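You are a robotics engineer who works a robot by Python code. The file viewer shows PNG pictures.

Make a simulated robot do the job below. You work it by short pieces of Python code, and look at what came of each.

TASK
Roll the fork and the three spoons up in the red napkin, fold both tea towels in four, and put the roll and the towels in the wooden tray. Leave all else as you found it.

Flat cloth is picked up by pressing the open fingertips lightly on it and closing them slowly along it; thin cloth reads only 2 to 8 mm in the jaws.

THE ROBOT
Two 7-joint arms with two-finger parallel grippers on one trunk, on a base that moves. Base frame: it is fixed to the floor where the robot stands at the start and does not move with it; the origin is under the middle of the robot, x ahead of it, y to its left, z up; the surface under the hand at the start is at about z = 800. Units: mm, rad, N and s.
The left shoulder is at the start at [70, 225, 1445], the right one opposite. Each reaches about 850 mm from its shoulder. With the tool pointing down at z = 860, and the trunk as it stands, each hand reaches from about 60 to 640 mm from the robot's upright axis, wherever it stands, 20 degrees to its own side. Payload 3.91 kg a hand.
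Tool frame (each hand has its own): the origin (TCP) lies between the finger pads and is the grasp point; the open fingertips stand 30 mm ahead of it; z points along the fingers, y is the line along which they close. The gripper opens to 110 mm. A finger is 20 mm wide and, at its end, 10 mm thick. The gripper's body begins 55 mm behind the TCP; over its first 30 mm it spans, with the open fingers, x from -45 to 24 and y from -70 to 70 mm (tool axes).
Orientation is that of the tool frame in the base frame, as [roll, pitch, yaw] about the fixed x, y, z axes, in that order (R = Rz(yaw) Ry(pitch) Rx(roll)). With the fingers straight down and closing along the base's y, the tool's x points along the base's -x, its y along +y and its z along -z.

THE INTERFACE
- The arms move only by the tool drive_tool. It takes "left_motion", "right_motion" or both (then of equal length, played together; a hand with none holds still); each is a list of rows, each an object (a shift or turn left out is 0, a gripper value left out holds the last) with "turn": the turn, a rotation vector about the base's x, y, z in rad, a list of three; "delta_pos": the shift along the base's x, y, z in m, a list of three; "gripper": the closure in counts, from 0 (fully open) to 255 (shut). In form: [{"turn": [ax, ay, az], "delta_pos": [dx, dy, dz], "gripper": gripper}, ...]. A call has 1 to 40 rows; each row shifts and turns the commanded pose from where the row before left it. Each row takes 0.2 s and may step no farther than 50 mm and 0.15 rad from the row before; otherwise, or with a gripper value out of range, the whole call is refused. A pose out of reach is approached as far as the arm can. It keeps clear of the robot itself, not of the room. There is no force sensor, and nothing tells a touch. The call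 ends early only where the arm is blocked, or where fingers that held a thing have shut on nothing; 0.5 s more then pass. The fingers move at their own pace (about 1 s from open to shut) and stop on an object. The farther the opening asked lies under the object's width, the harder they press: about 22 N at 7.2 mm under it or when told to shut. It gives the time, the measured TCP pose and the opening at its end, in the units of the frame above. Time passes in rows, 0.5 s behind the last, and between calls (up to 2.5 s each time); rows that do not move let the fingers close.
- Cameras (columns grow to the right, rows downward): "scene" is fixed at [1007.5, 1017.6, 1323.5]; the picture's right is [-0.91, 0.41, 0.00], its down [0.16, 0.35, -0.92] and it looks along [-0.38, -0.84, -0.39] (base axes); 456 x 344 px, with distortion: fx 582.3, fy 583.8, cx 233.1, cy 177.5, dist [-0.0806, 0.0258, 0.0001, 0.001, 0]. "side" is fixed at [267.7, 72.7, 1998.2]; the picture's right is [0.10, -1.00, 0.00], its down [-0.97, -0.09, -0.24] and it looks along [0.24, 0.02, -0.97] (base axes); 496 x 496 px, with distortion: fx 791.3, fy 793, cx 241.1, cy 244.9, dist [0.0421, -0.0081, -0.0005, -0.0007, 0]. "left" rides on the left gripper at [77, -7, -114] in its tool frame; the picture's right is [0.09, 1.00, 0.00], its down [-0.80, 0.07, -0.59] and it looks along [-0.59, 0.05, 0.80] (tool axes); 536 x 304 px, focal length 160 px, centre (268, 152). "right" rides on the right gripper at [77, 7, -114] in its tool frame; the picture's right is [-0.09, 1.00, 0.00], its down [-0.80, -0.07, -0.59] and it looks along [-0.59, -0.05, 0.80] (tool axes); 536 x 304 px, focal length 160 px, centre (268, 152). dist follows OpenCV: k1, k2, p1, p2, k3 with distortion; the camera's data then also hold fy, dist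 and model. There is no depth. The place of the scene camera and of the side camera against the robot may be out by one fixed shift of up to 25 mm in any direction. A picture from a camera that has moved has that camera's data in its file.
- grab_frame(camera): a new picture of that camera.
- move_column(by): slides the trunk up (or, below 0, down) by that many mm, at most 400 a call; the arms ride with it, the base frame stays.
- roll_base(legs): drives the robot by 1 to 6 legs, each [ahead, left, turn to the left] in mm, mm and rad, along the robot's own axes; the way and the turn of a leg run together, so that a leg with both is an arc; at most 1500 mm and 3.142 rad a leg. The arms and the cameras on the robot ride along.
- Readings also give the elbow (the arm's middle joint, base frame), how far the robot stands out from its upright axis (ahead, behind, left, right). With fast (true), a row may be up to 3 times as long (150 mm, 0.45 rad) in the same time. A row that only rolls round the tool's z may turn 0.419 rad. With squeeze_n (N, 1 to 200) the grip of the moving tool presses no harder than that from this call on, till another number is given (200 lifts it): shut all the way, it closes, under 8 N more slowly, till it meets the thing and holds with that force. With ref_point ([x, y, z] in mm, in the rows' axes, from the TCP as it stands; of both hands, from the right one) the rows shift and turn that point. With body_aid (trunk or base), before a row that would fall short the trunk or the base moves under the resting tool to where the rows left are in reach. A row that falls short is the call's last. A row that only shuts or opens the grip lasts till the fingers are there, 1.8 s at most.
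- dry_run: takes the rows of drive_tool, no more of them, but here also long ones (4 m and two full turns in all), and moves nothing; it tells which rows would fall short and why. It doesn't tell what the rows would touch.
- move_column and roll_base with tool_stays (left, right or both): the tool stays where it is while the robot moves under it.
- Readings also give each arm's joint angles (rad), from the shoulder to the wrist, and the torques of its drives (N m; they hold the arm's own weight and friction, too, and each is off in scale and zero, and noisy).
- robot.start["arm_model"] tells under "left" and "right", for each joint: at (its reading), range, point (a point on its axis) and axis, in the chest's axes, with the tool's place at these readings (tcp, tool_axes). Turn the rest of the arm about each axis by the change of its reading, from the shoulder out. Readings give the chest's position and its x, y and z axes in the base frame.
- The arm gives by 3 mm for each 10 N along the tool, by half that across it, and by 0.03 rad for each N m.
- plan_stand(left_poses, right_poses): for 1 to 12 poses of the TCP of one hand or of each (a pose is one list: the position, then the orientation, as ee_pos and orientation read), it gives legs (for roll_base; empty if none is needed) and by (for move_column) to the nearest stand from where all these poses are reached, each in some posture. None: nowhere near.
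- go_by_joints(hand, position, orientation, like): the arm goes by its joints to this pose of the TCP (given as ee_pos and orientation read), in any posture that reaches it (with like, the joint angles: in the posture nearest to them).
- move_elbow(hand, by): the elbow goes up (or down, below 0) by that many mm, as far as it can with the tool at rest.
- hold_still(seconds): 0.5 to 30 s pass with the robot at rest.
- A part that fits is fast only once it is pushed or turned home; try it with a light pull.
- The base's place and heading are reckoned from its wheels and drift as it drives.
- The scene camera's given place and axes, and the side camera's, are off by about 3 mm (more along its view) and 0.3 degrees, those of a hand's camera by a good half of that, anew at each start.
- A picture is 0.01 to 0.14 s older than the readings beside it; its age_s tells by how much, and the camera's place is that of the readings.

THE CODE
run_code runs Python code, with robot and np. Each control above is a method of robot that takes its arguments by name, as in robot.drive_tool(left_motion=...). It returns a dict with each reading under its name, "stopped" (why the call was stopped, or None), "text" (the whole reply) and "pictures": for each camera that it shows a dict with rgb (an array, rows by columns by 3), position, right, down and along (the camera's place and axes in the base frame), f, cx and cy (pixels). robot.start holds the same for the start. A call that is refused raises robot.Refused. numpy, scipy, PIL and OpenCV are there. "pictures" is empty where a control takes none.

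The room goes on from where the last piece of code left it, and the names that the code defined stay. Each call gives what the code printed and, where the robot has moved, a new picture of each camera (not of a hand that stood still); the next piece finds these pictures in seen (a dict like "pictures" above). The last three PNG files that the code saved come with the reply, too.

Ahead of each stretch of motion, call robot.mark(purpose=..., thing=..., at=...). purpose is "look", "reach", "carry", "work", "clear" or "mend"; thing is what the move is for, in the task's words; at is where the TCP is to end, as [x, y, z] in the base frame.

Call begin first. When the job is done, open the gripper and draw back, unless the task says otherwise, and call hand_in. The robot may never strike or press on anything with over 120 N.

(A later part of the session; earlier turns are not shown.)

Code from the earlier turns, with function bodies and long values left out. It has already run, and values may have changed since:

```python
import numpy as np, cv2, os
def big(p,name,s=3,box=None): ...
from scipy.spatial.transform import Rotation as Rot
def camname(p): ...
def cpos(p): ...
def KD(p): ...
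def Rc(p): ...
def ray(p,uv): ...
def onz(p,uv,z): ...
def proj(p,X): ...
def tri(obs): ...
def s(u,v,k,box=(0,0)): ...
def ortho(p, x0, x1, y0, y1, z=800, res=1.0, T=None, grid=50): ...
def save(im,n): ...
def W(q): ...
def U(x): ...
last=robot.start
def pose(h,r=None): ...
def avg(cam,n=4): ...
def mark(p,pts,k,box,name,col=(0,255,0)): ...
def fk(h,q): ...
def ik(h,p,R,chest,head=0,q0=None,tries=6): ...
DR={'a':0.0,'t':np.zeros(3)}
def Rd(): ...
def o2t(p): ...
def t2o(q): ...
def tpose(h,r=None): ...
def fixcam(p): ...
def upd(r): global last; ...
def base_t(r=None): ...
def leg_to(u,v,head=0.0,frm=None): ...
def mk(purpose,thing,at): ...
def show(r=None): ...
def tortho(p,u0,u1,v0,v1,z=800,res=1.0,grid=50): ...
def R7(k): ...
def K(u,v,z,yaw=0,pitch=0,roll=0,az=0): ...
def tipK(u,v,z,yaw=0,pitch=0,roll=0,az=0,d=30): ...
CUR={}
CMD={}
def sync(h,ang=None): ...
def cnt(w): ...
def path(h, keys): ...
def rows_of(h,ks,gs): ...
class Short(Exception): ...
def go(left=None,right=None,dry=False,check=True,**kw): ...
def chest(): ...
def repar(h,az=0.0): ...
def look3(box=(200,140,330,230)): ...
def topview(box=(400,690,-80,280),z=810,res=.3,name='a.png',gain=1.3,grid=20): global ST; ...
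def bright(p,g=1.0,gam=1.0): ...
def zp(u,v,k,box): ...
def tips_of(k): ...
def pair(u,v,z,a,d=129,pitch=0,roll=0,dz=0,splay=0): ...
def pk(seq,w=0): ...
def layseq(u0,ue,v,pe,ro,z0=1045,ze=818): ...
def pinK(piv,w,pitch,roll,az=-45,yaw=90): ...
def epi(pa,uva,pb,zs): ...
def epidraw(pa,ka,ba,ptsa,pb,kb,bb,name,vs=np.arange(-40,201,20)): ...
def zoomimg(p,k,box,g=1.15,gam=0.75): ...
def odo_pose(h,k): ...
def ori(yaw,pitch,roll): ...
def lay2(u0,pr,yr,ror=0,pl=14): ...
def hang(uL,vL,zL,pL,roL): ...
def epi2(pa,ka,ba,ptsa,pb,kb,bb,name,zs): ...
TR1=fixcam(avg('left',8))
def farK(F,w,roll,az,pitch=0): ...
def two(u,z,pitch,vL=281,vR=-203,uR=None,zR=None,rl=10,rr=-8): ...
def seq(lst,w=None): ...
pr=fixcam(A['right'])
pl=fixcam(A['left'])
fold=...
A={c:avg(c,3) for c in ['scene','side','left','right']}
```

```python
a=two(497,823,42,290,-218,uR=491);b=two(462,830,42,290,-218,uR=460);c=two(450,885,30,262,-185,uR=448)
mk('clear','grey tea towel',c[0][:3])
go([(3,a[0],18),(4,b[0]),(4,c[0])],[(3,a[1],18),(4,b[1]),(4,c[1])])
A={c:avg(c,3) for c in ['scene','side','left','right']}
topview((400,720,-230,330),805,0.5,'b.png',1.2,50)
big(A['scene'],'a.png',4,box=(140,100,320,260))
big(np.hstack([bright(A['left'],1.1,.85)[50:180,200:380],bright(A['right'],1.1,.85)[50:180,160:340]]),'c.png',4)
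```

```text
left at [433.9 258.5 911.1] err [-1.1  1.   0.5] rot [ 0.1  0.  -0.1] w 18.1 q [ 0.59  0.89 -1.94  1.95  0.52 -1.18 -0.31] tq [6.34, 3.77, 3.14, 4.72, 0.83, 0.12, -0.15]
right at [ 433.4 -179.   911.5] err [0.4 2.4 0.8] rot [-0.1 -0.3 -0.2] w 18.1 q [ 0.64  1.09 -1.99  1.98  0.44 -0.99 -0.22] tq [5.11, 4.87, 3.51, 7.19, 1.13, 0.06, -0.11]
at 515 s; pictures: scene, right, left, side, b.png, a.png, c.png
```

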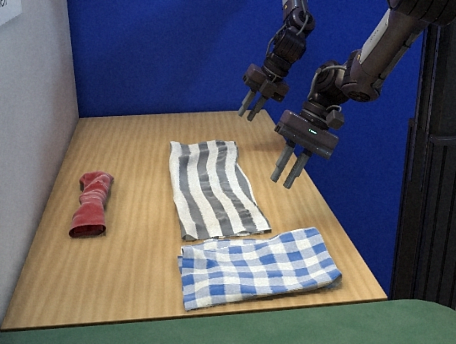

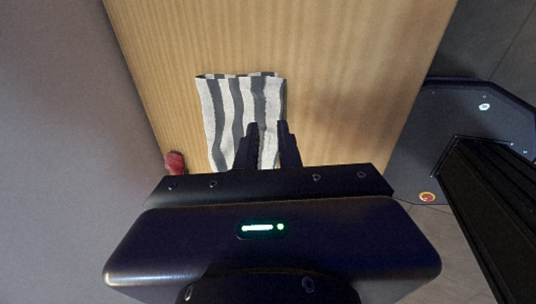

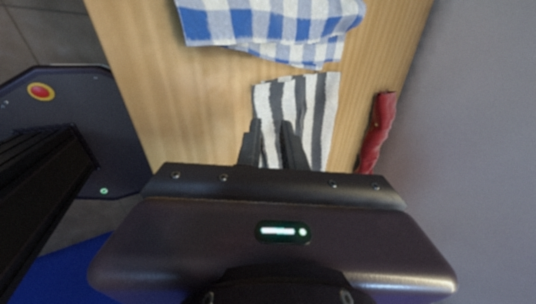

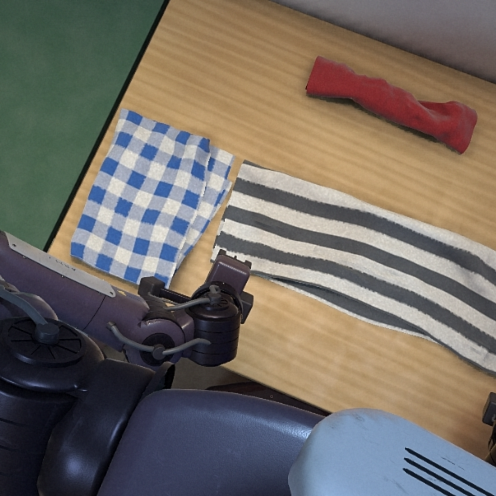

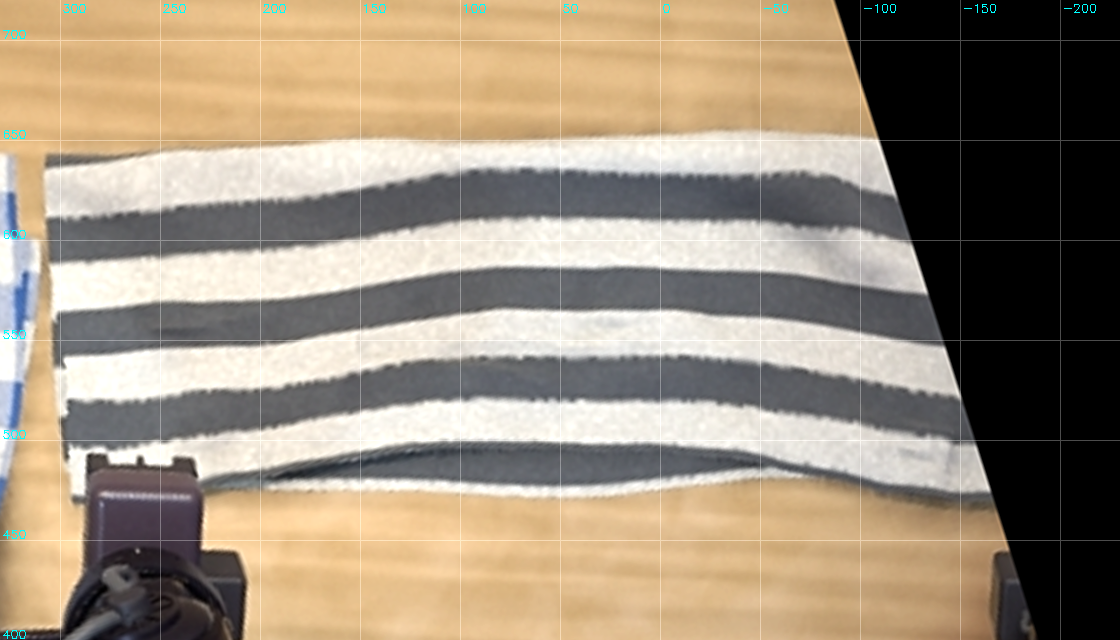

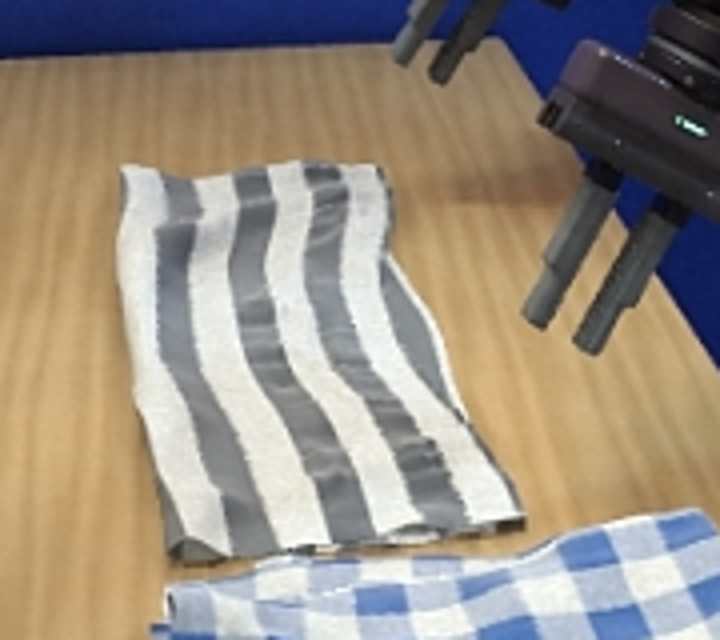

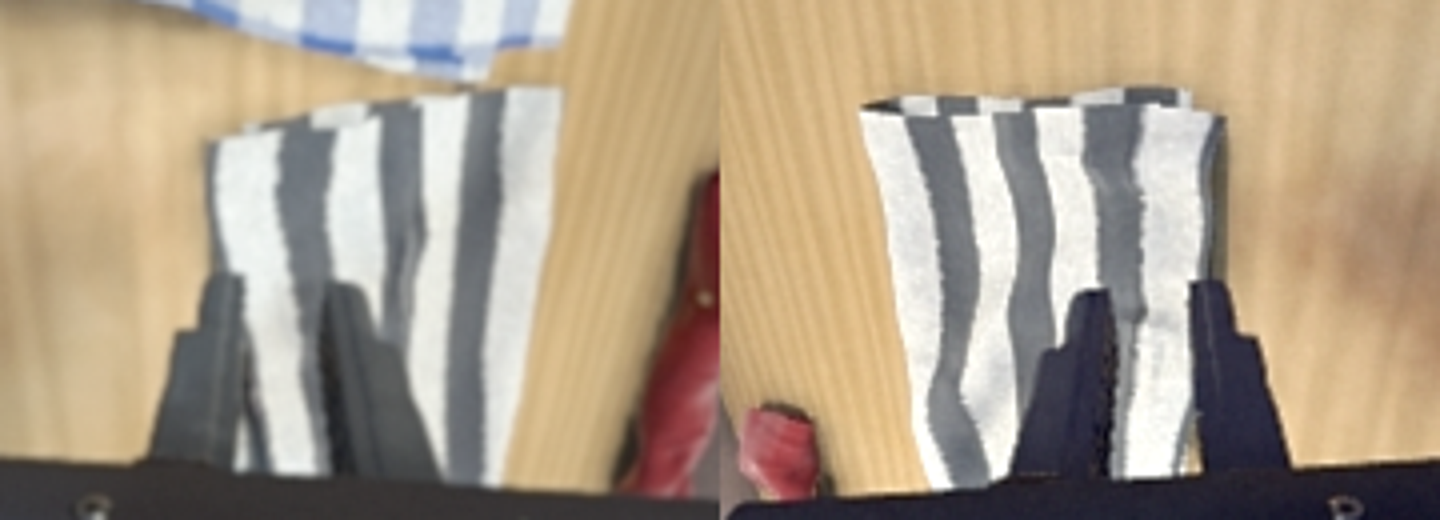

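```python
pr=fixcam(A['right']);pl=fixcam(A['left'])
for q in [(862,110),(1040,106),(1222,116),(1190,90),(1040,100)]: print('R',U(onz(pr,s(q[0]-720,q[1],4,(160,50)),804)).round(1))
for q in [(212,143),(370,115),(560,88)]: print('L',U(onz(pl,s(q[0],q[1],4,(200,50)),805)).round(1))
for d_,uc in ((120,573),(129,575)):
    l1,r1=pair(uc,40,850,-90,d_,14);l2,r2=pair(uc,40,802.6,-90,d_,14)
    Lk=[(6,tipK(575,200,900,-130,20,4)),(6,tipK(uc+d_/2+6,75,880,-172,14,0),50),(3,l1),(4,l2)]
    Rk=[(6,tipK(470,-90,895,50,20,-3)),(6,tipK(uc-d_/2-6,20,875,6,14,0),50),(3,r1),(4,r2)]
    go(Lk,Rk,dry=True)
```

```text
R [ 653.4 -219.   804. ]
R [ 546.8 -222.8  804. ]
R [ 469.4 -221.3  804. ]
R [ 481.5 -228.9  804. ]
R [ 546.5 -224.9  804. ]
L [472.  296.6 805. ]
L [539.2 303.2 805. ]
L [646.7 311.1 805. ]
stretched 1.04 rows 23
23 every row is in reach
stretched 1.04 rows 23
23 every row is in reach
at 515 s; pictures: scene, side
```

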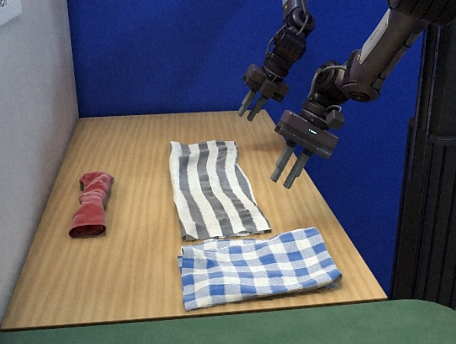

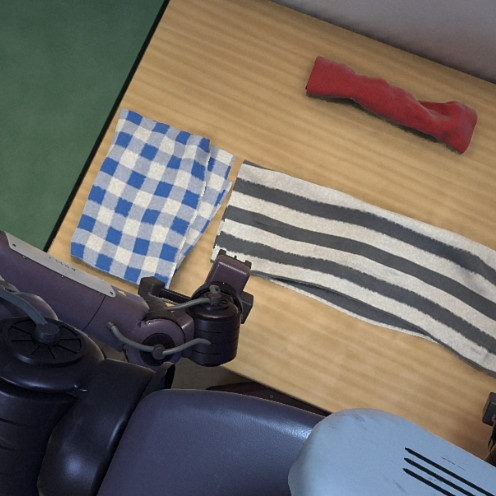

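```python
d_=122;uc=573;vc=39.5
l1,r1=pair(uc,vc,842,-87,d_,14);l2,r2=pair(uc,vc,802.5,-87,d_,14)
Lk=[(6,tipK(575,200,900,-130,20,4)),(7,tipK(uc+d_/2+8,75,878,-170,14,0),50),(3,l1),(5,l2)]
Rk=[(6,tipK(470,-90,895,50,20,-3)),(7,tipK(uc-d_/2-8,20,873,8,14,0),50),(3,r1),(5,r2)]
mk('reach','grey tea towel, middle',r2[:3])
go(Lk,Rk)
print([tips_of(np.r_[tpose(h)[0],CUR[h][3:]]).round(1) for h in ('left','right')])
A={c:avg(c,3) for c in ['scene','left','right']}
big(A['scene'],'a.png',4,box=(140,100,320,260))
big(np.hstack([bright(A['left'],1.1,.85)[50:180,180:360],bright(A['right'],1.1,.85)[50:180,170:350]]),'c.png',4)
```

```text
stretched 1.04 rows 25
left at [626.2  42.7 833.5] err [-0.5 -0.   1.9] rot [ 0.4 -0.1  0.2] w 50.0 q [ 0.76 -0.07 -1.45  0.65 -0.66 -0.68 -1.2 ] tq [13.3, -4.61, 3.22, 2.34, 0.5, 0.37, -0.13]
right at [504.7  38.8 834.1] err [-0.1  2.5  2.5] rot [-0.   0.2 -0.1] w 50.0 q [ 0.24  0.33 -1.09  1.38 -0.3  -1.07  1.33] tq [6.83, -2.32, 3.27, 8.37, 0.1, 0.16, -0.23]
[array([633.4,  42.7, 804.4]), array([512. ,  38.8, 805. ])]
at 520 s; pictures: scene, right, left, side, a.png, c.png
```

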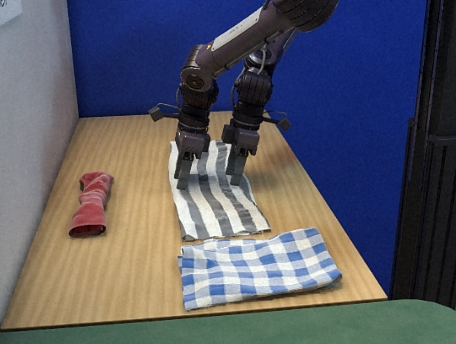

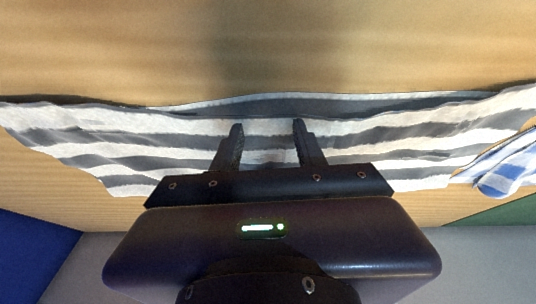

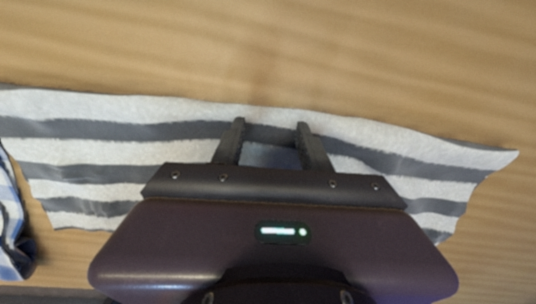

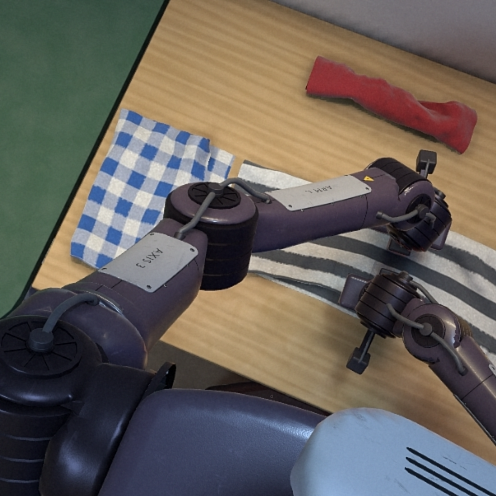

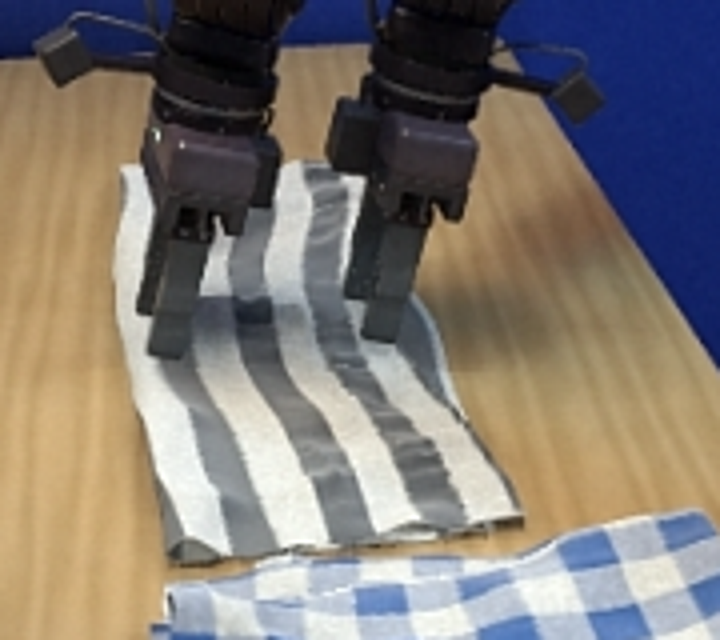

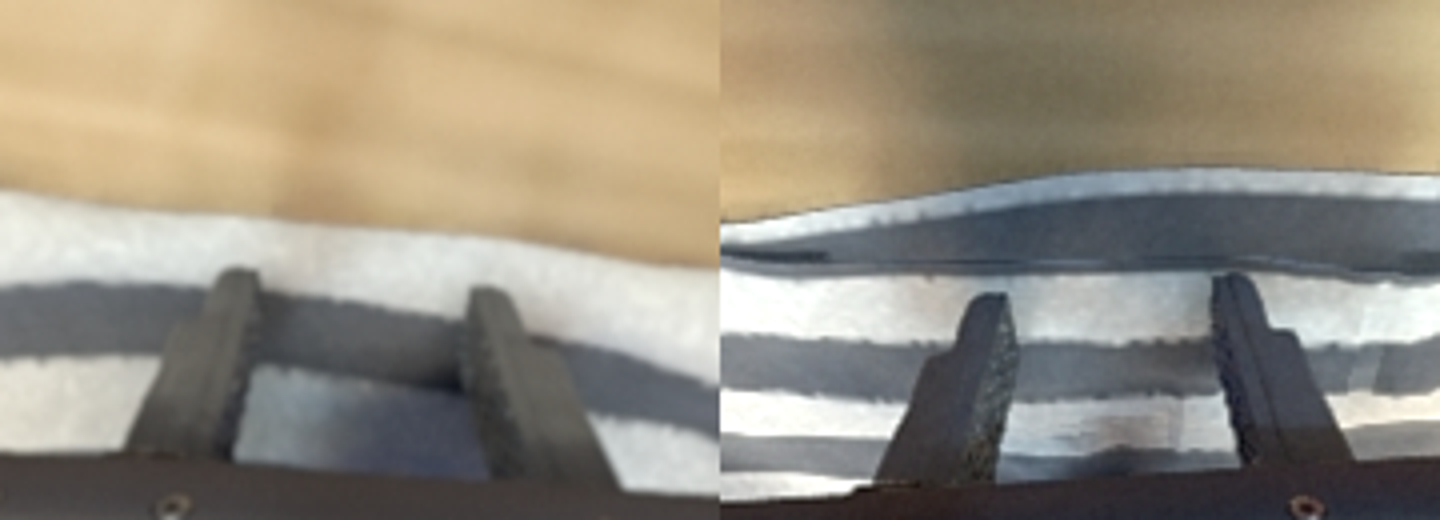

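```python
mk('work','grey tea towel',pair(560,40,1085,0,122,14)[1][:3])
go([(8,None,(0,)),(2,None,0)],[(8,None,(0,)),(2,None,0)])
A0={c:avg(c,3) for c in ['left','right']}
big(np.hstack([bright(A0['left'],1.1,.85)[50:180,180:360],bright(A0['right'],1.1,.85)[50:180,170:350]]),'b.png',4)
```

```text
left at [626.1  43.2 833.4] err [-0.5  0.5  1.8] rot [ 0.  -0.2 -0.2] w 6.3 q [ 0.76 -0.05 -1.46  0.67 -0.66 -0.67 -1.2 ] tq [12.44, -4.07, 3.14, 2.83, 0.23, 0.08, -0.1]
right at [505.2  39.4 834.1] err [0.4 3.1 2.5] rot [ 0.  -0.2 -0.2] w 7.0 q [ 0.24  0.33 -1.1   1.38 -0.29 -1.07  1.33] tq [6.16, -1.95, 2.33, 8.55, -0.02, 0.05, -0.08]
at 529 s; pictures: scene, right, left, side, b.png
```

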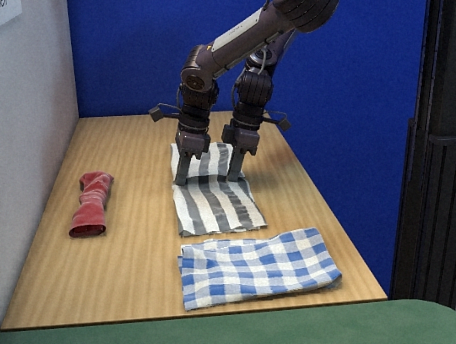

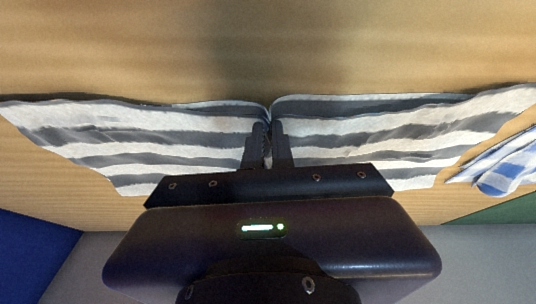

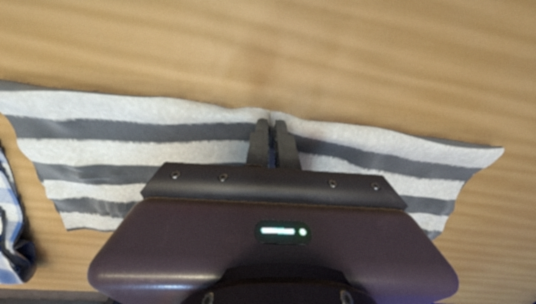

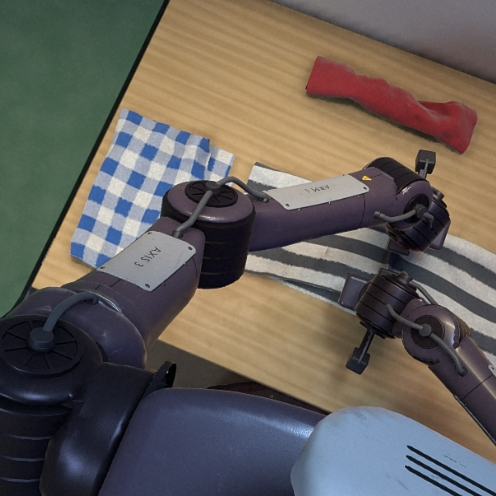

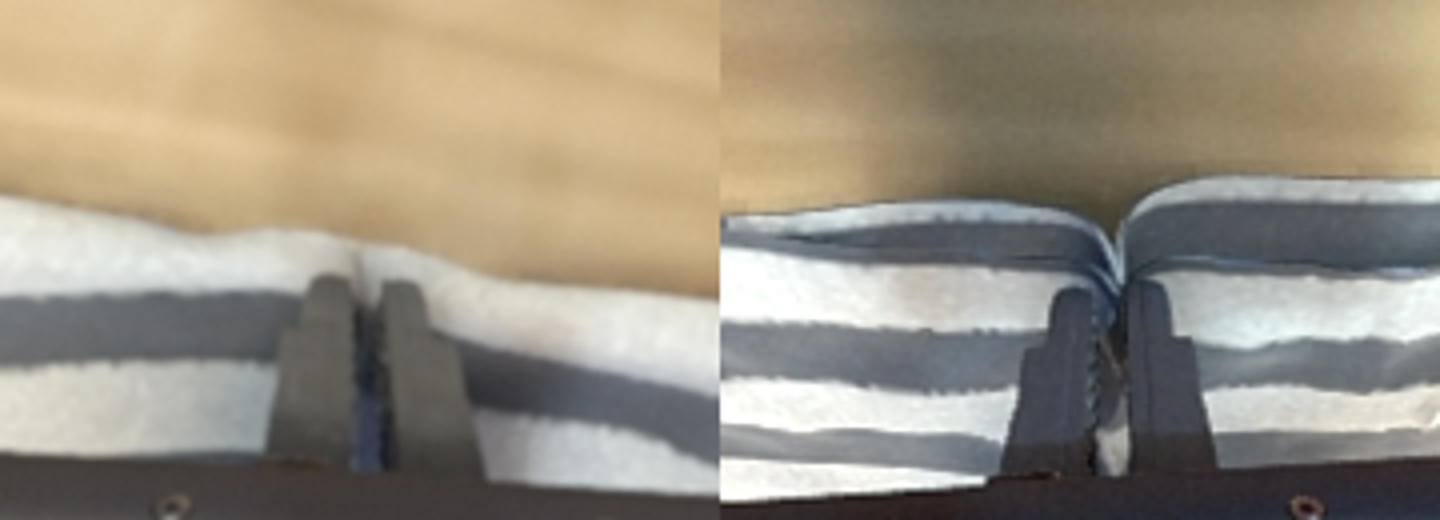

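```python
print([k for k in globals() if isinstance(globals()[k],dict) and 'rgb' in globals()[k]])
print(U(np.array(TR1['position'])).round(0))
big(bright(TR1,1.2,.85),'a.png',2)
big(bright(TR1,1.3,.85),'b.png',6,box=(0,10,200,170))
save(bright(tortho(TR1,100,950,480,1400,z=800,res=1.0,grid=100),1.3,.85),'c.png')
```

```text
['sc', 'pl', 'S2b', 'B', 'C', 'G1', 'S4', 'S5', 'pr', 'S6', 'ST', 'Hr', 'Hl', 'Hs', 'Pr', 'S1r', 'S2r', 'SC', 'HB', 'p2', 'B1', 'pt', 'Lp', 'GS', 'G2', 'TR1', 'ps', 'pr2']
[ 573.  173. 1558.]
at 529 s; pictures: a.png, b.png, c.png
```

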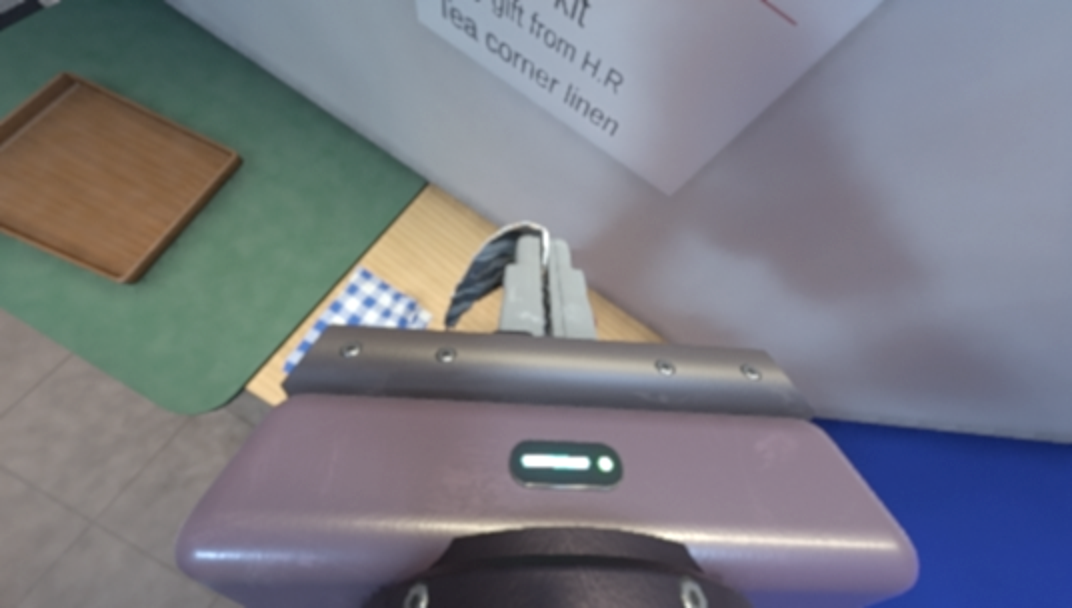

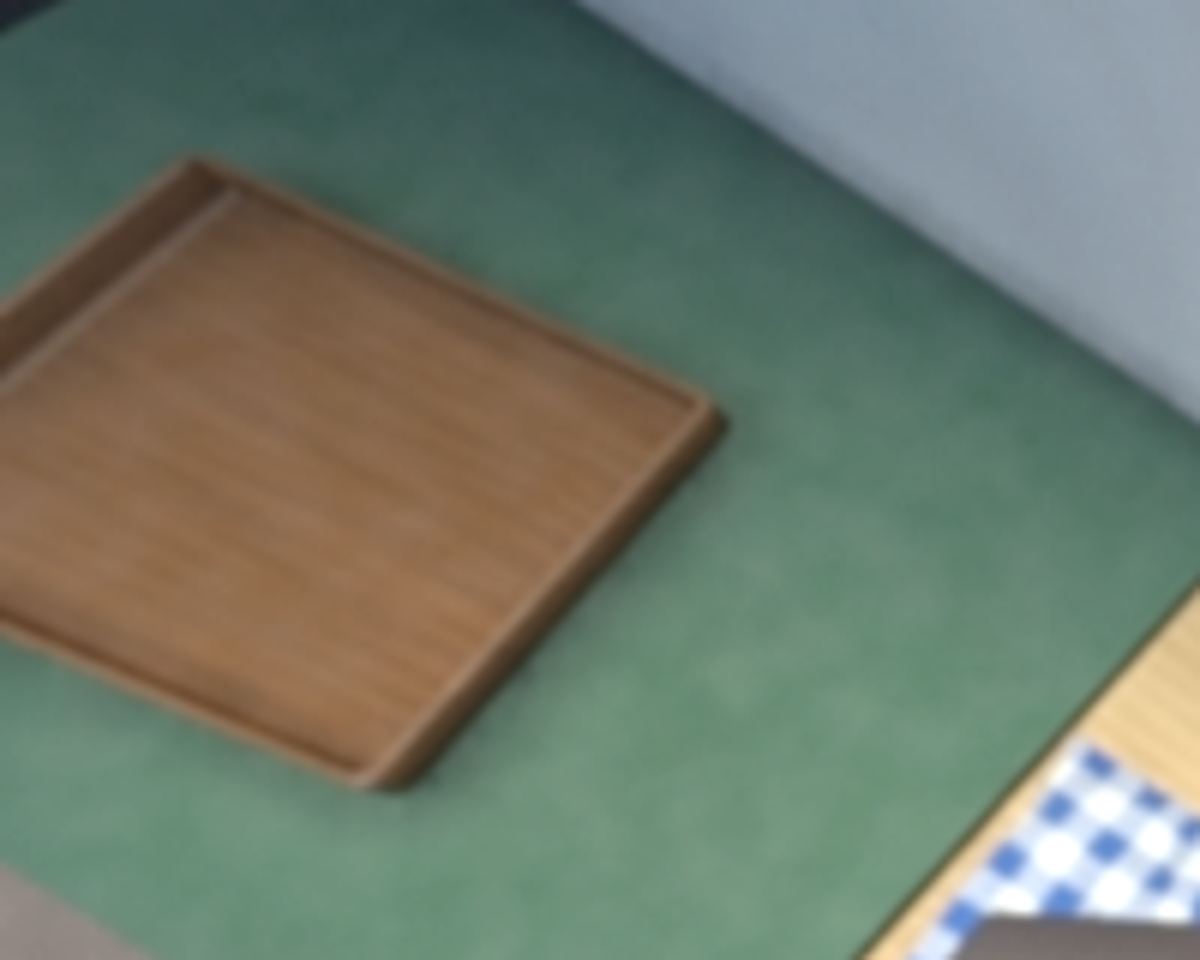

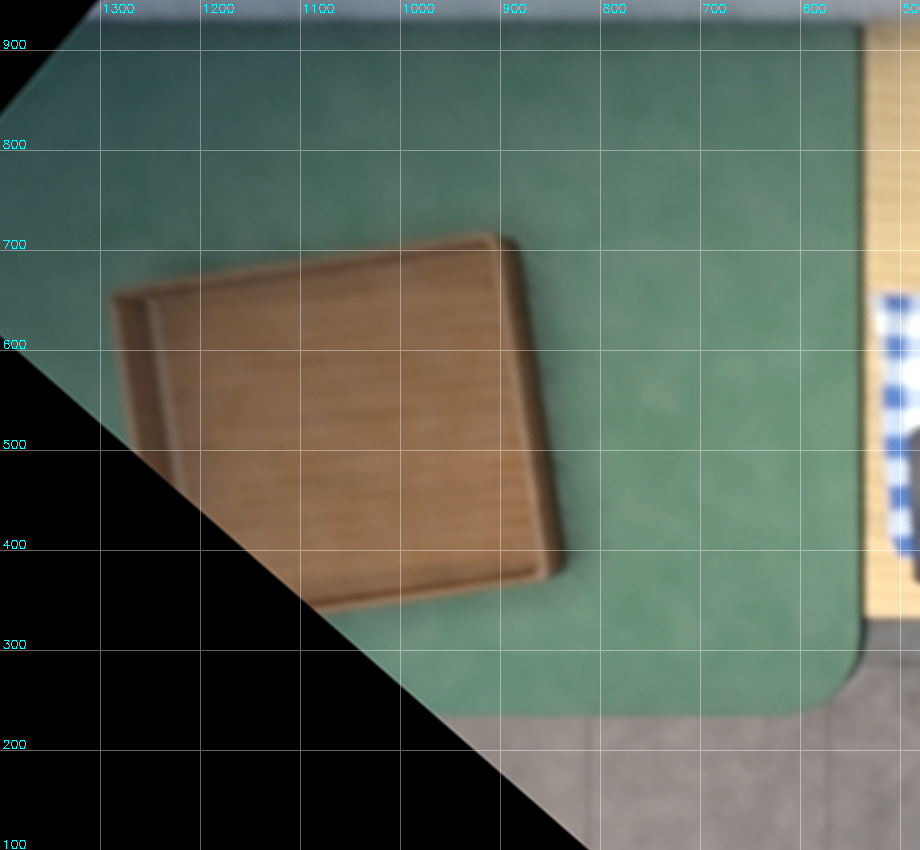

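```python
L,Rr=pk([(4,(573,39.5,850,-87,122,14)),(5,(575,42,960,-84,122,14)),(5,(585,50,1050,-62,122,14)),(5,(595,64,1090,-28,122,14)),(5,(600,76,1100,0,122,14))])
go(L,Rr,dry=True)
print(last['text'][-900:])
```

```text
24 every row is in reach
ft_orientation: [3.129, -0.248, -0.239]
left_gripper_width: 6.3
left_joint angles: [0.763, -0.054, -1.457, 0.672, -0.663, -0.67, -1.199]
left_joint torques: [12.44, -4.07, 3.14, 2.83, 0.23, 0.08, -0.1]
left_elbow: [463.0, 138.0, 1231.0]
right_ee_pos: [494.6, -102.2, 834.1]
right_orientation: [-3.129, 0.248, 2.902]
right_gripper_width: 7.0
right_joint angles: [0.241, 0.332, -1.1, 1.384, -0.293, -1.066, 1.33]
right_joint torques: [6.16, -1.95, 2.33, 8.55, -0.02, 0.05, -0.08]
right_elbow: [198.0, -299.0, 1166.0]
left joints allow a turn about the tool's z of: [2.793, -2.094]
right joints allow a turn about the tool's z of: [2.443, -2.618]
trunk travel left (down, up): [-940.0, 0.0]
robot x, y, heading: [147.4, 39.5, -0.291]
stands out: [570.0, 260.0, 280.0, 380.0]
chest position: [146.9, 34.5, 1444.6]
chest axes: [[0.9587, -0.2846, -0.0029], [0.2846, 0.9587, 0.0005], [0.0026, -0.0013, 1.0]]
at 529 s; pictures: scene, side
```

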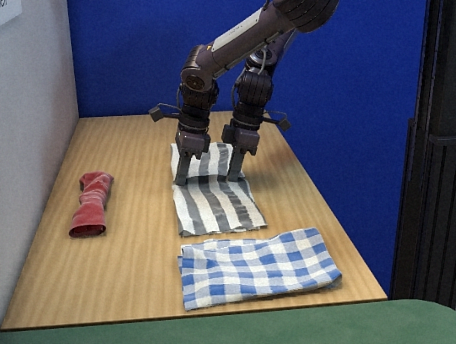

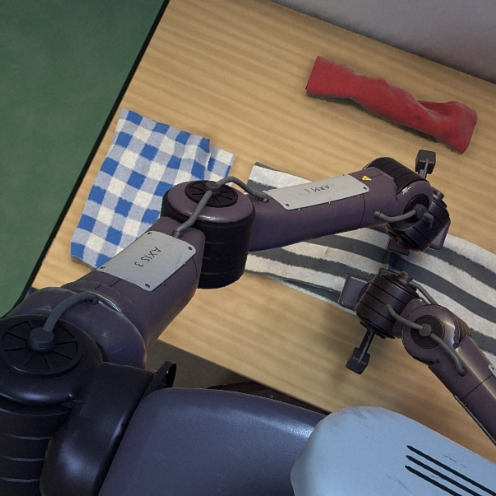

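```python
L,Rr=pk([(4,(573,39.5,850,-87,122,14)),(5,(575,42,960,-84,122,14)),(6,(590,50,1055,-62,122,14)),(5,(615,64,1092,-28,122,14)),(6,(640,76,1100,0,122,14))])
mk('work','grey tea towel',Rr[-1][1][:3])
go(L,Rr)
A={c:avg(c,3) for c in ['scene','side','left','right']}
big(bright(A['scene'],1.2,.9),'a.png',4,box=(110,0,300,260))
big(np.vstack([bright(A['left'],1.2,.85),bright(A['right'],1.2,.85)]),'c.png',2)
```

```text
left at [ 632.6  138.3 1128.9] err [-0.1  1.3 -0.2] rot [ 0.   0.3 -0.1] w 2.2 q [ 1.62  0.43 -1.81  1.71 -1.27 -0.22  1.27] tq [16.11, 0.44, 8.78, -0.55, 0.16, -0.22, -0.12]
right at [ 633.6   17.8 1129.9] err [0.9 2.8 0.8] rot [-0.  -0.1 -0.1] w 3.3 q [ 1.77  0.34 -2.    1.72 -1.13 -0.11  1.37] tq [16.23, -0.08, 9.36, -1.13, 0.0, -0.2, -0.22]
at 537 s; pictures: scene, right, left, side, a.png, c.png
```

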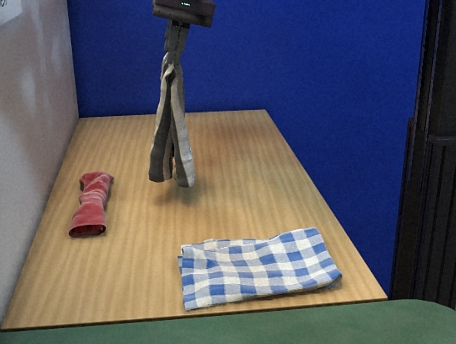

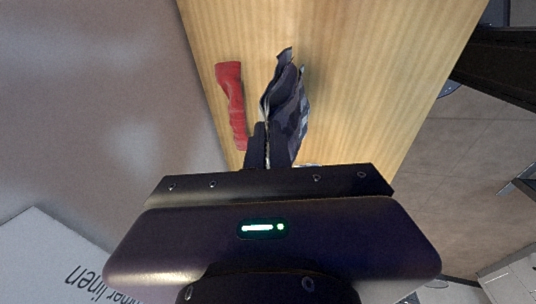

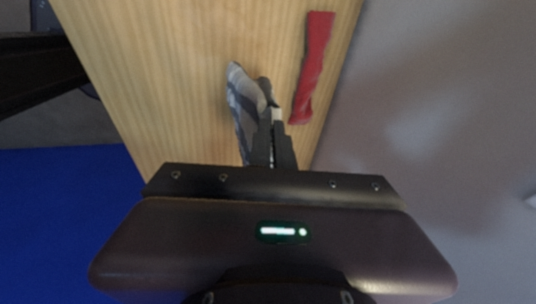

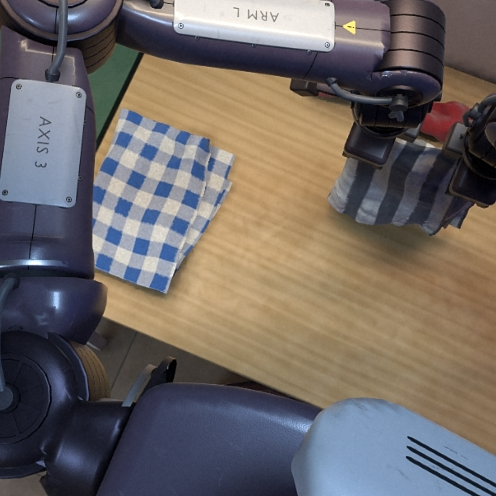

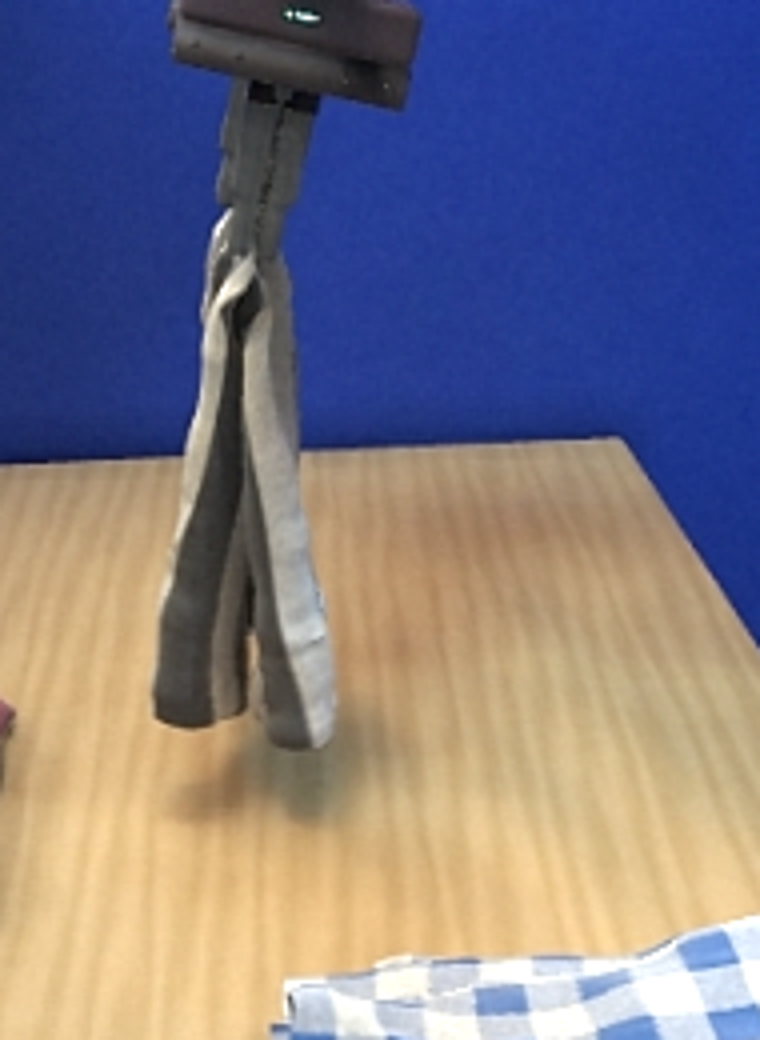

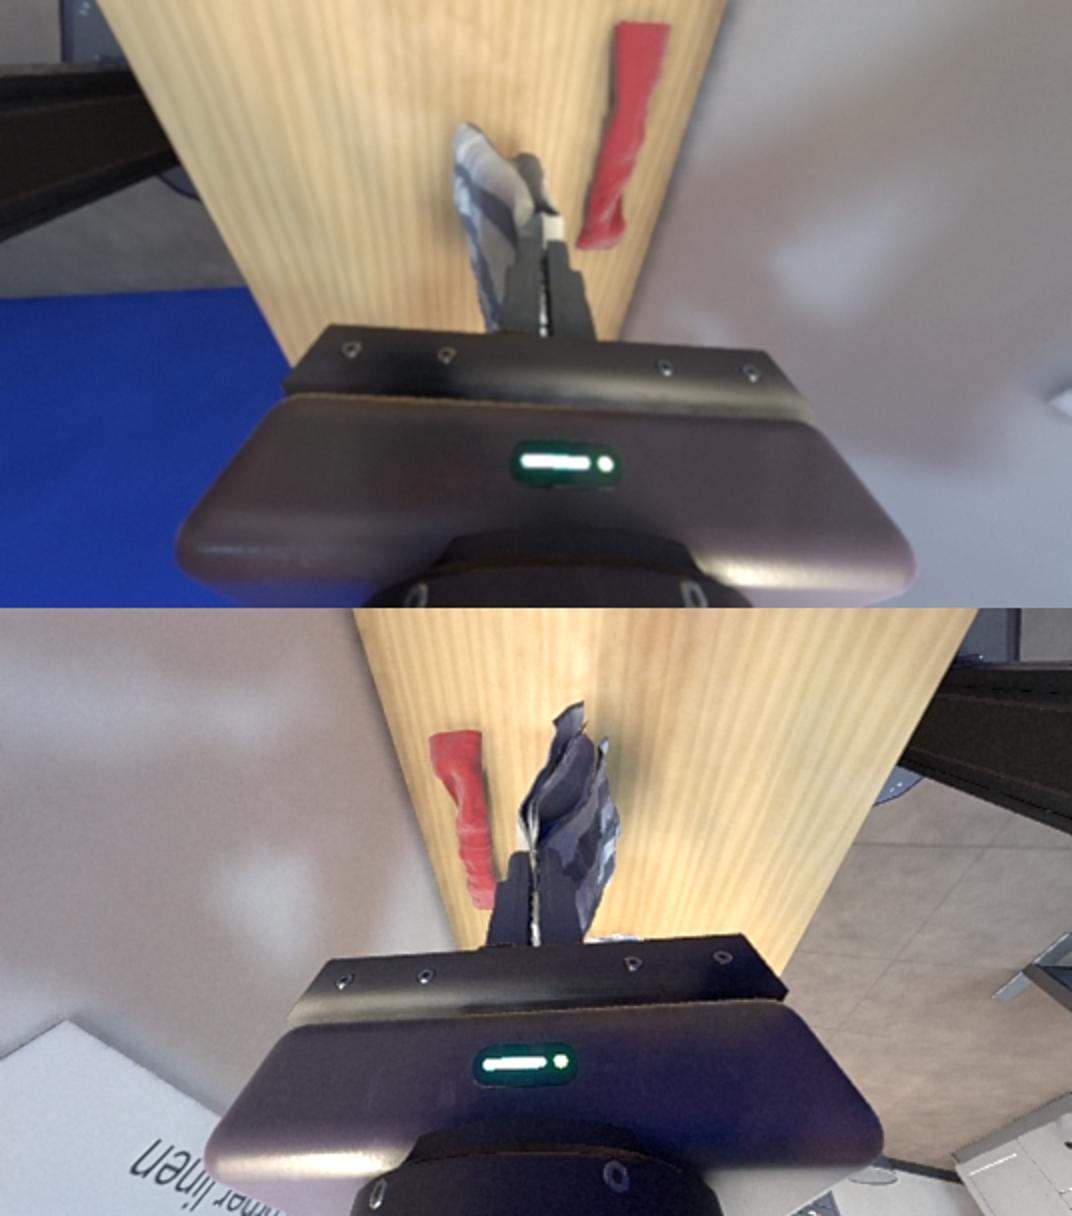

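```python
print(base_t(),DR)
b0=base_t();h8=np.radians(8.3)
wp=[(-40,340,0.0),(-40,720,0.0),(30,1057,h8)]
legs=[];f=b0
for q in wp:
    legs.append(leg_to(*q,frm=f));f=q
print(np.round(legs,3))
```

```text
(np.float64(131.9720569636642), np.float64(75.96420704686587), np.float64(-0.0012753441689412615)) {'a': 0.0, 't': array([ 0.77, -4.4 ,  0.  ])}
[[-172.14  263.93    0.  ]
 [   0.    380.      0.  ]
 [  94.29  331.34    0.14]]
at 537 s; pictures: none, as the robot has not moved
```

```python
mk('carry','grey tea towel',(430,1050,850))
r=upd(robot.roll_base(legs=legs))
print(r['text'][:300])
def resync():
    a=np.degrees(base_t()[2])
    for h in('left','right'):
        k=CUR[h].copy();k[6]+=a-resync.a
        sync(h,k[3:]);CMD[h]=(CMD[h][0],CMD[h][1])
        print(h,'rot off',np.degrees(Rot.from_matrix(R7(CUR[h])@CMD[h][1].T).as_rotvec()).round(2))
    resync.a=a
resync.a=np.degrees(b0[2]);resync();show()
A={c:avg(c,4) for c in ['left','right']}
big(bright(A['left'],1.3,.85),'a.png',2);big(bright(A['right'],1.3,.85),'b.png',2)
```

```text
time_s: 543.2
left_ee_pos: [829.9, 999.3, 1129.6]
left_orientation: [2.901, -0.002, 1.426]
left_gripper_width: 2.2
left_joint angles: [1.618, 0.426, -1.812, 1.712, -1.274, -0.223, 1.271]
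left_joint torques: [15.77, 0.76, 8.11, -1.08, 0.2, -0.16, -0.11]
left_elbow: [717.0, 1286.0, 1453.9]
right_ee_po
left rot off [-0.08 -0.23  0.4 ]
right rot off [-0.19  0.1   0.43]
left [ 511.8 1190.7 1129.6] z [ 0.23  0.04 -0.97] y [0.96 0.14 0.24] w 2.2 q [ 1.62  0.43 -1.81  1.71 -1.27 -0.22  1.27] tq [15.77, 0.76, 8.11, -1.08, 0.2, -0.16, -0.11]
right [ 530.  1071.6 1130.1] z [ 0.24  0.04 -0.97] y [-0.96 -0.14 -0.24] w 3.3 q [ 1.77  0.34 -2.    1.72 -1.13 -0.11  1.37] tq [15.96, -0.21, 9.37, -1.37, 0.15, -0.19, -0.26]
t 543.2 base [  23.53 1055.09    0.15] chest z 1445.7
at 546 s; pictures: scene, right, left, side, a.png, b.png
```

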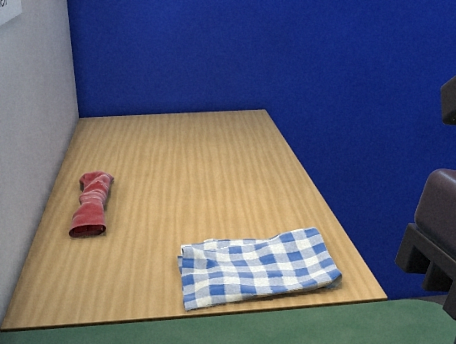

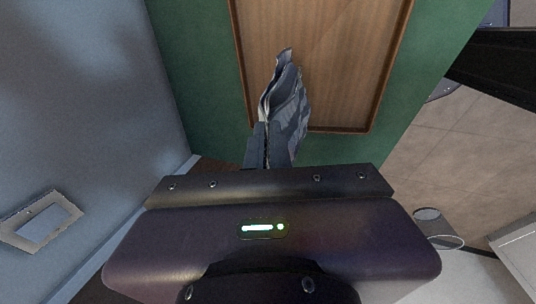

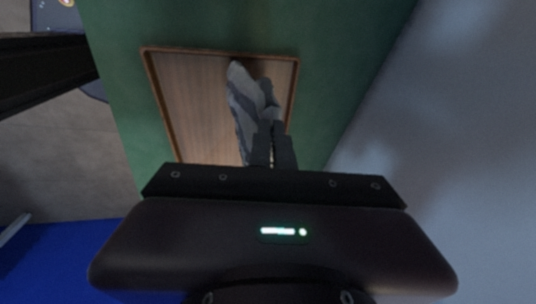

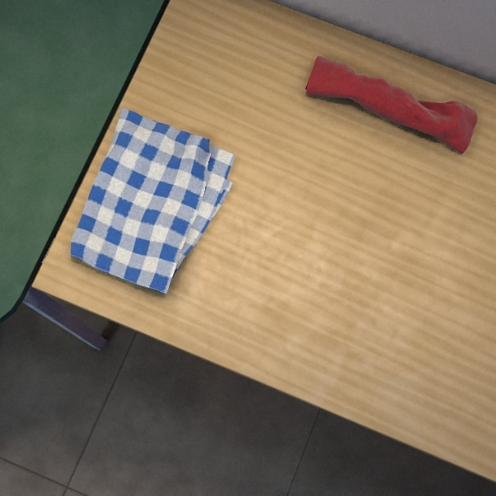

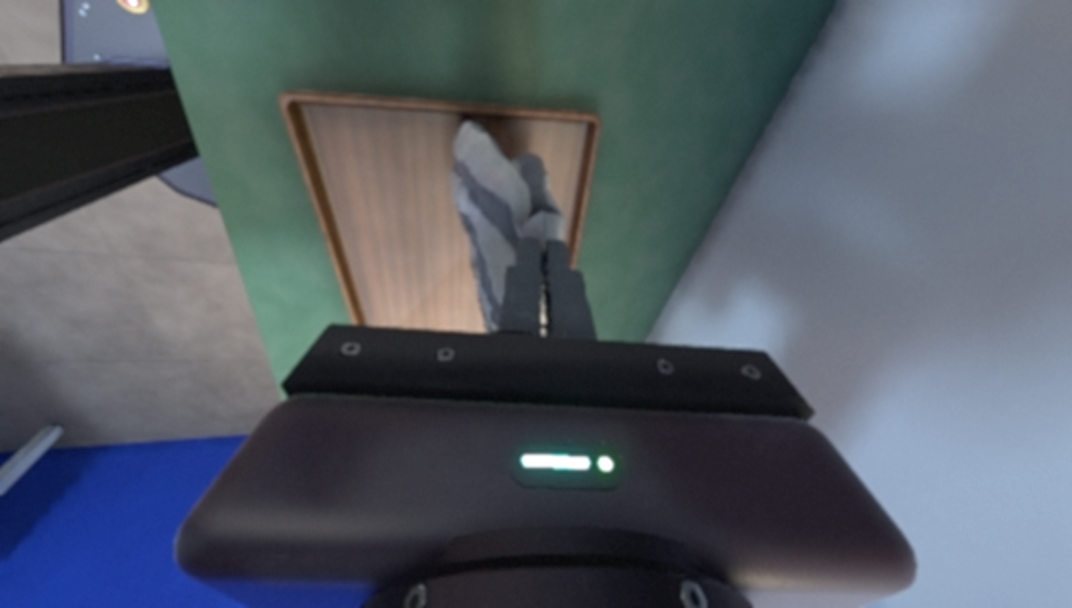

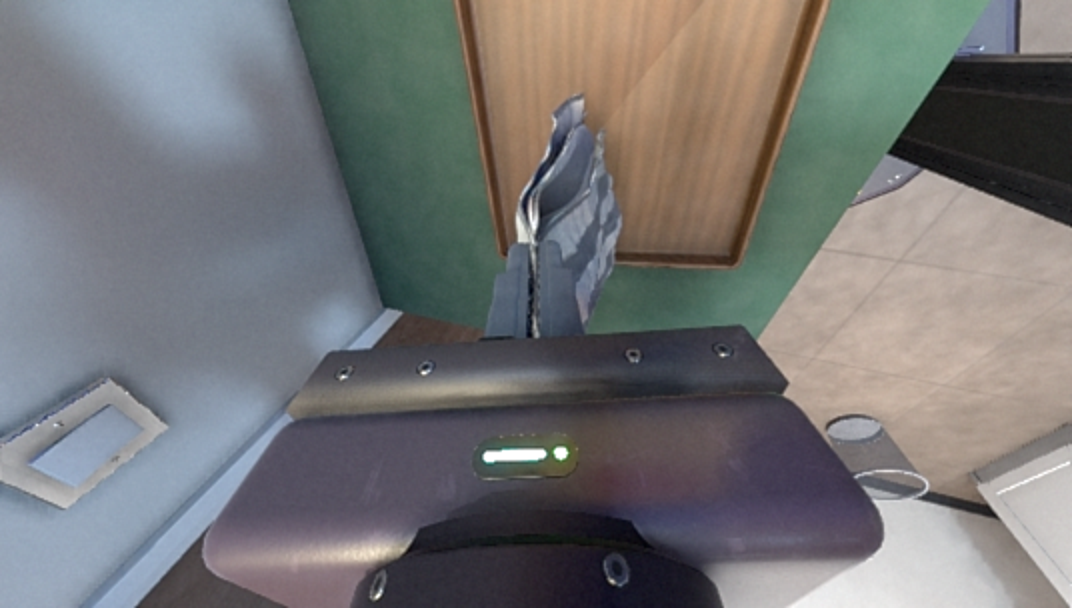

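```python
A={c:avg(c,8) for c in ['left','right']}
TL=fixcam(A['left']);TRr=fixcam(A['right'])
big(bright(TL,1.6,.85),'a.png',6,box=(125,30,315,170));big(bright(TRr,1.3,.85),'b.png',6,box=(220,0,425,145))
```

```text
at 549 s; pictures: a.png, b.png
```

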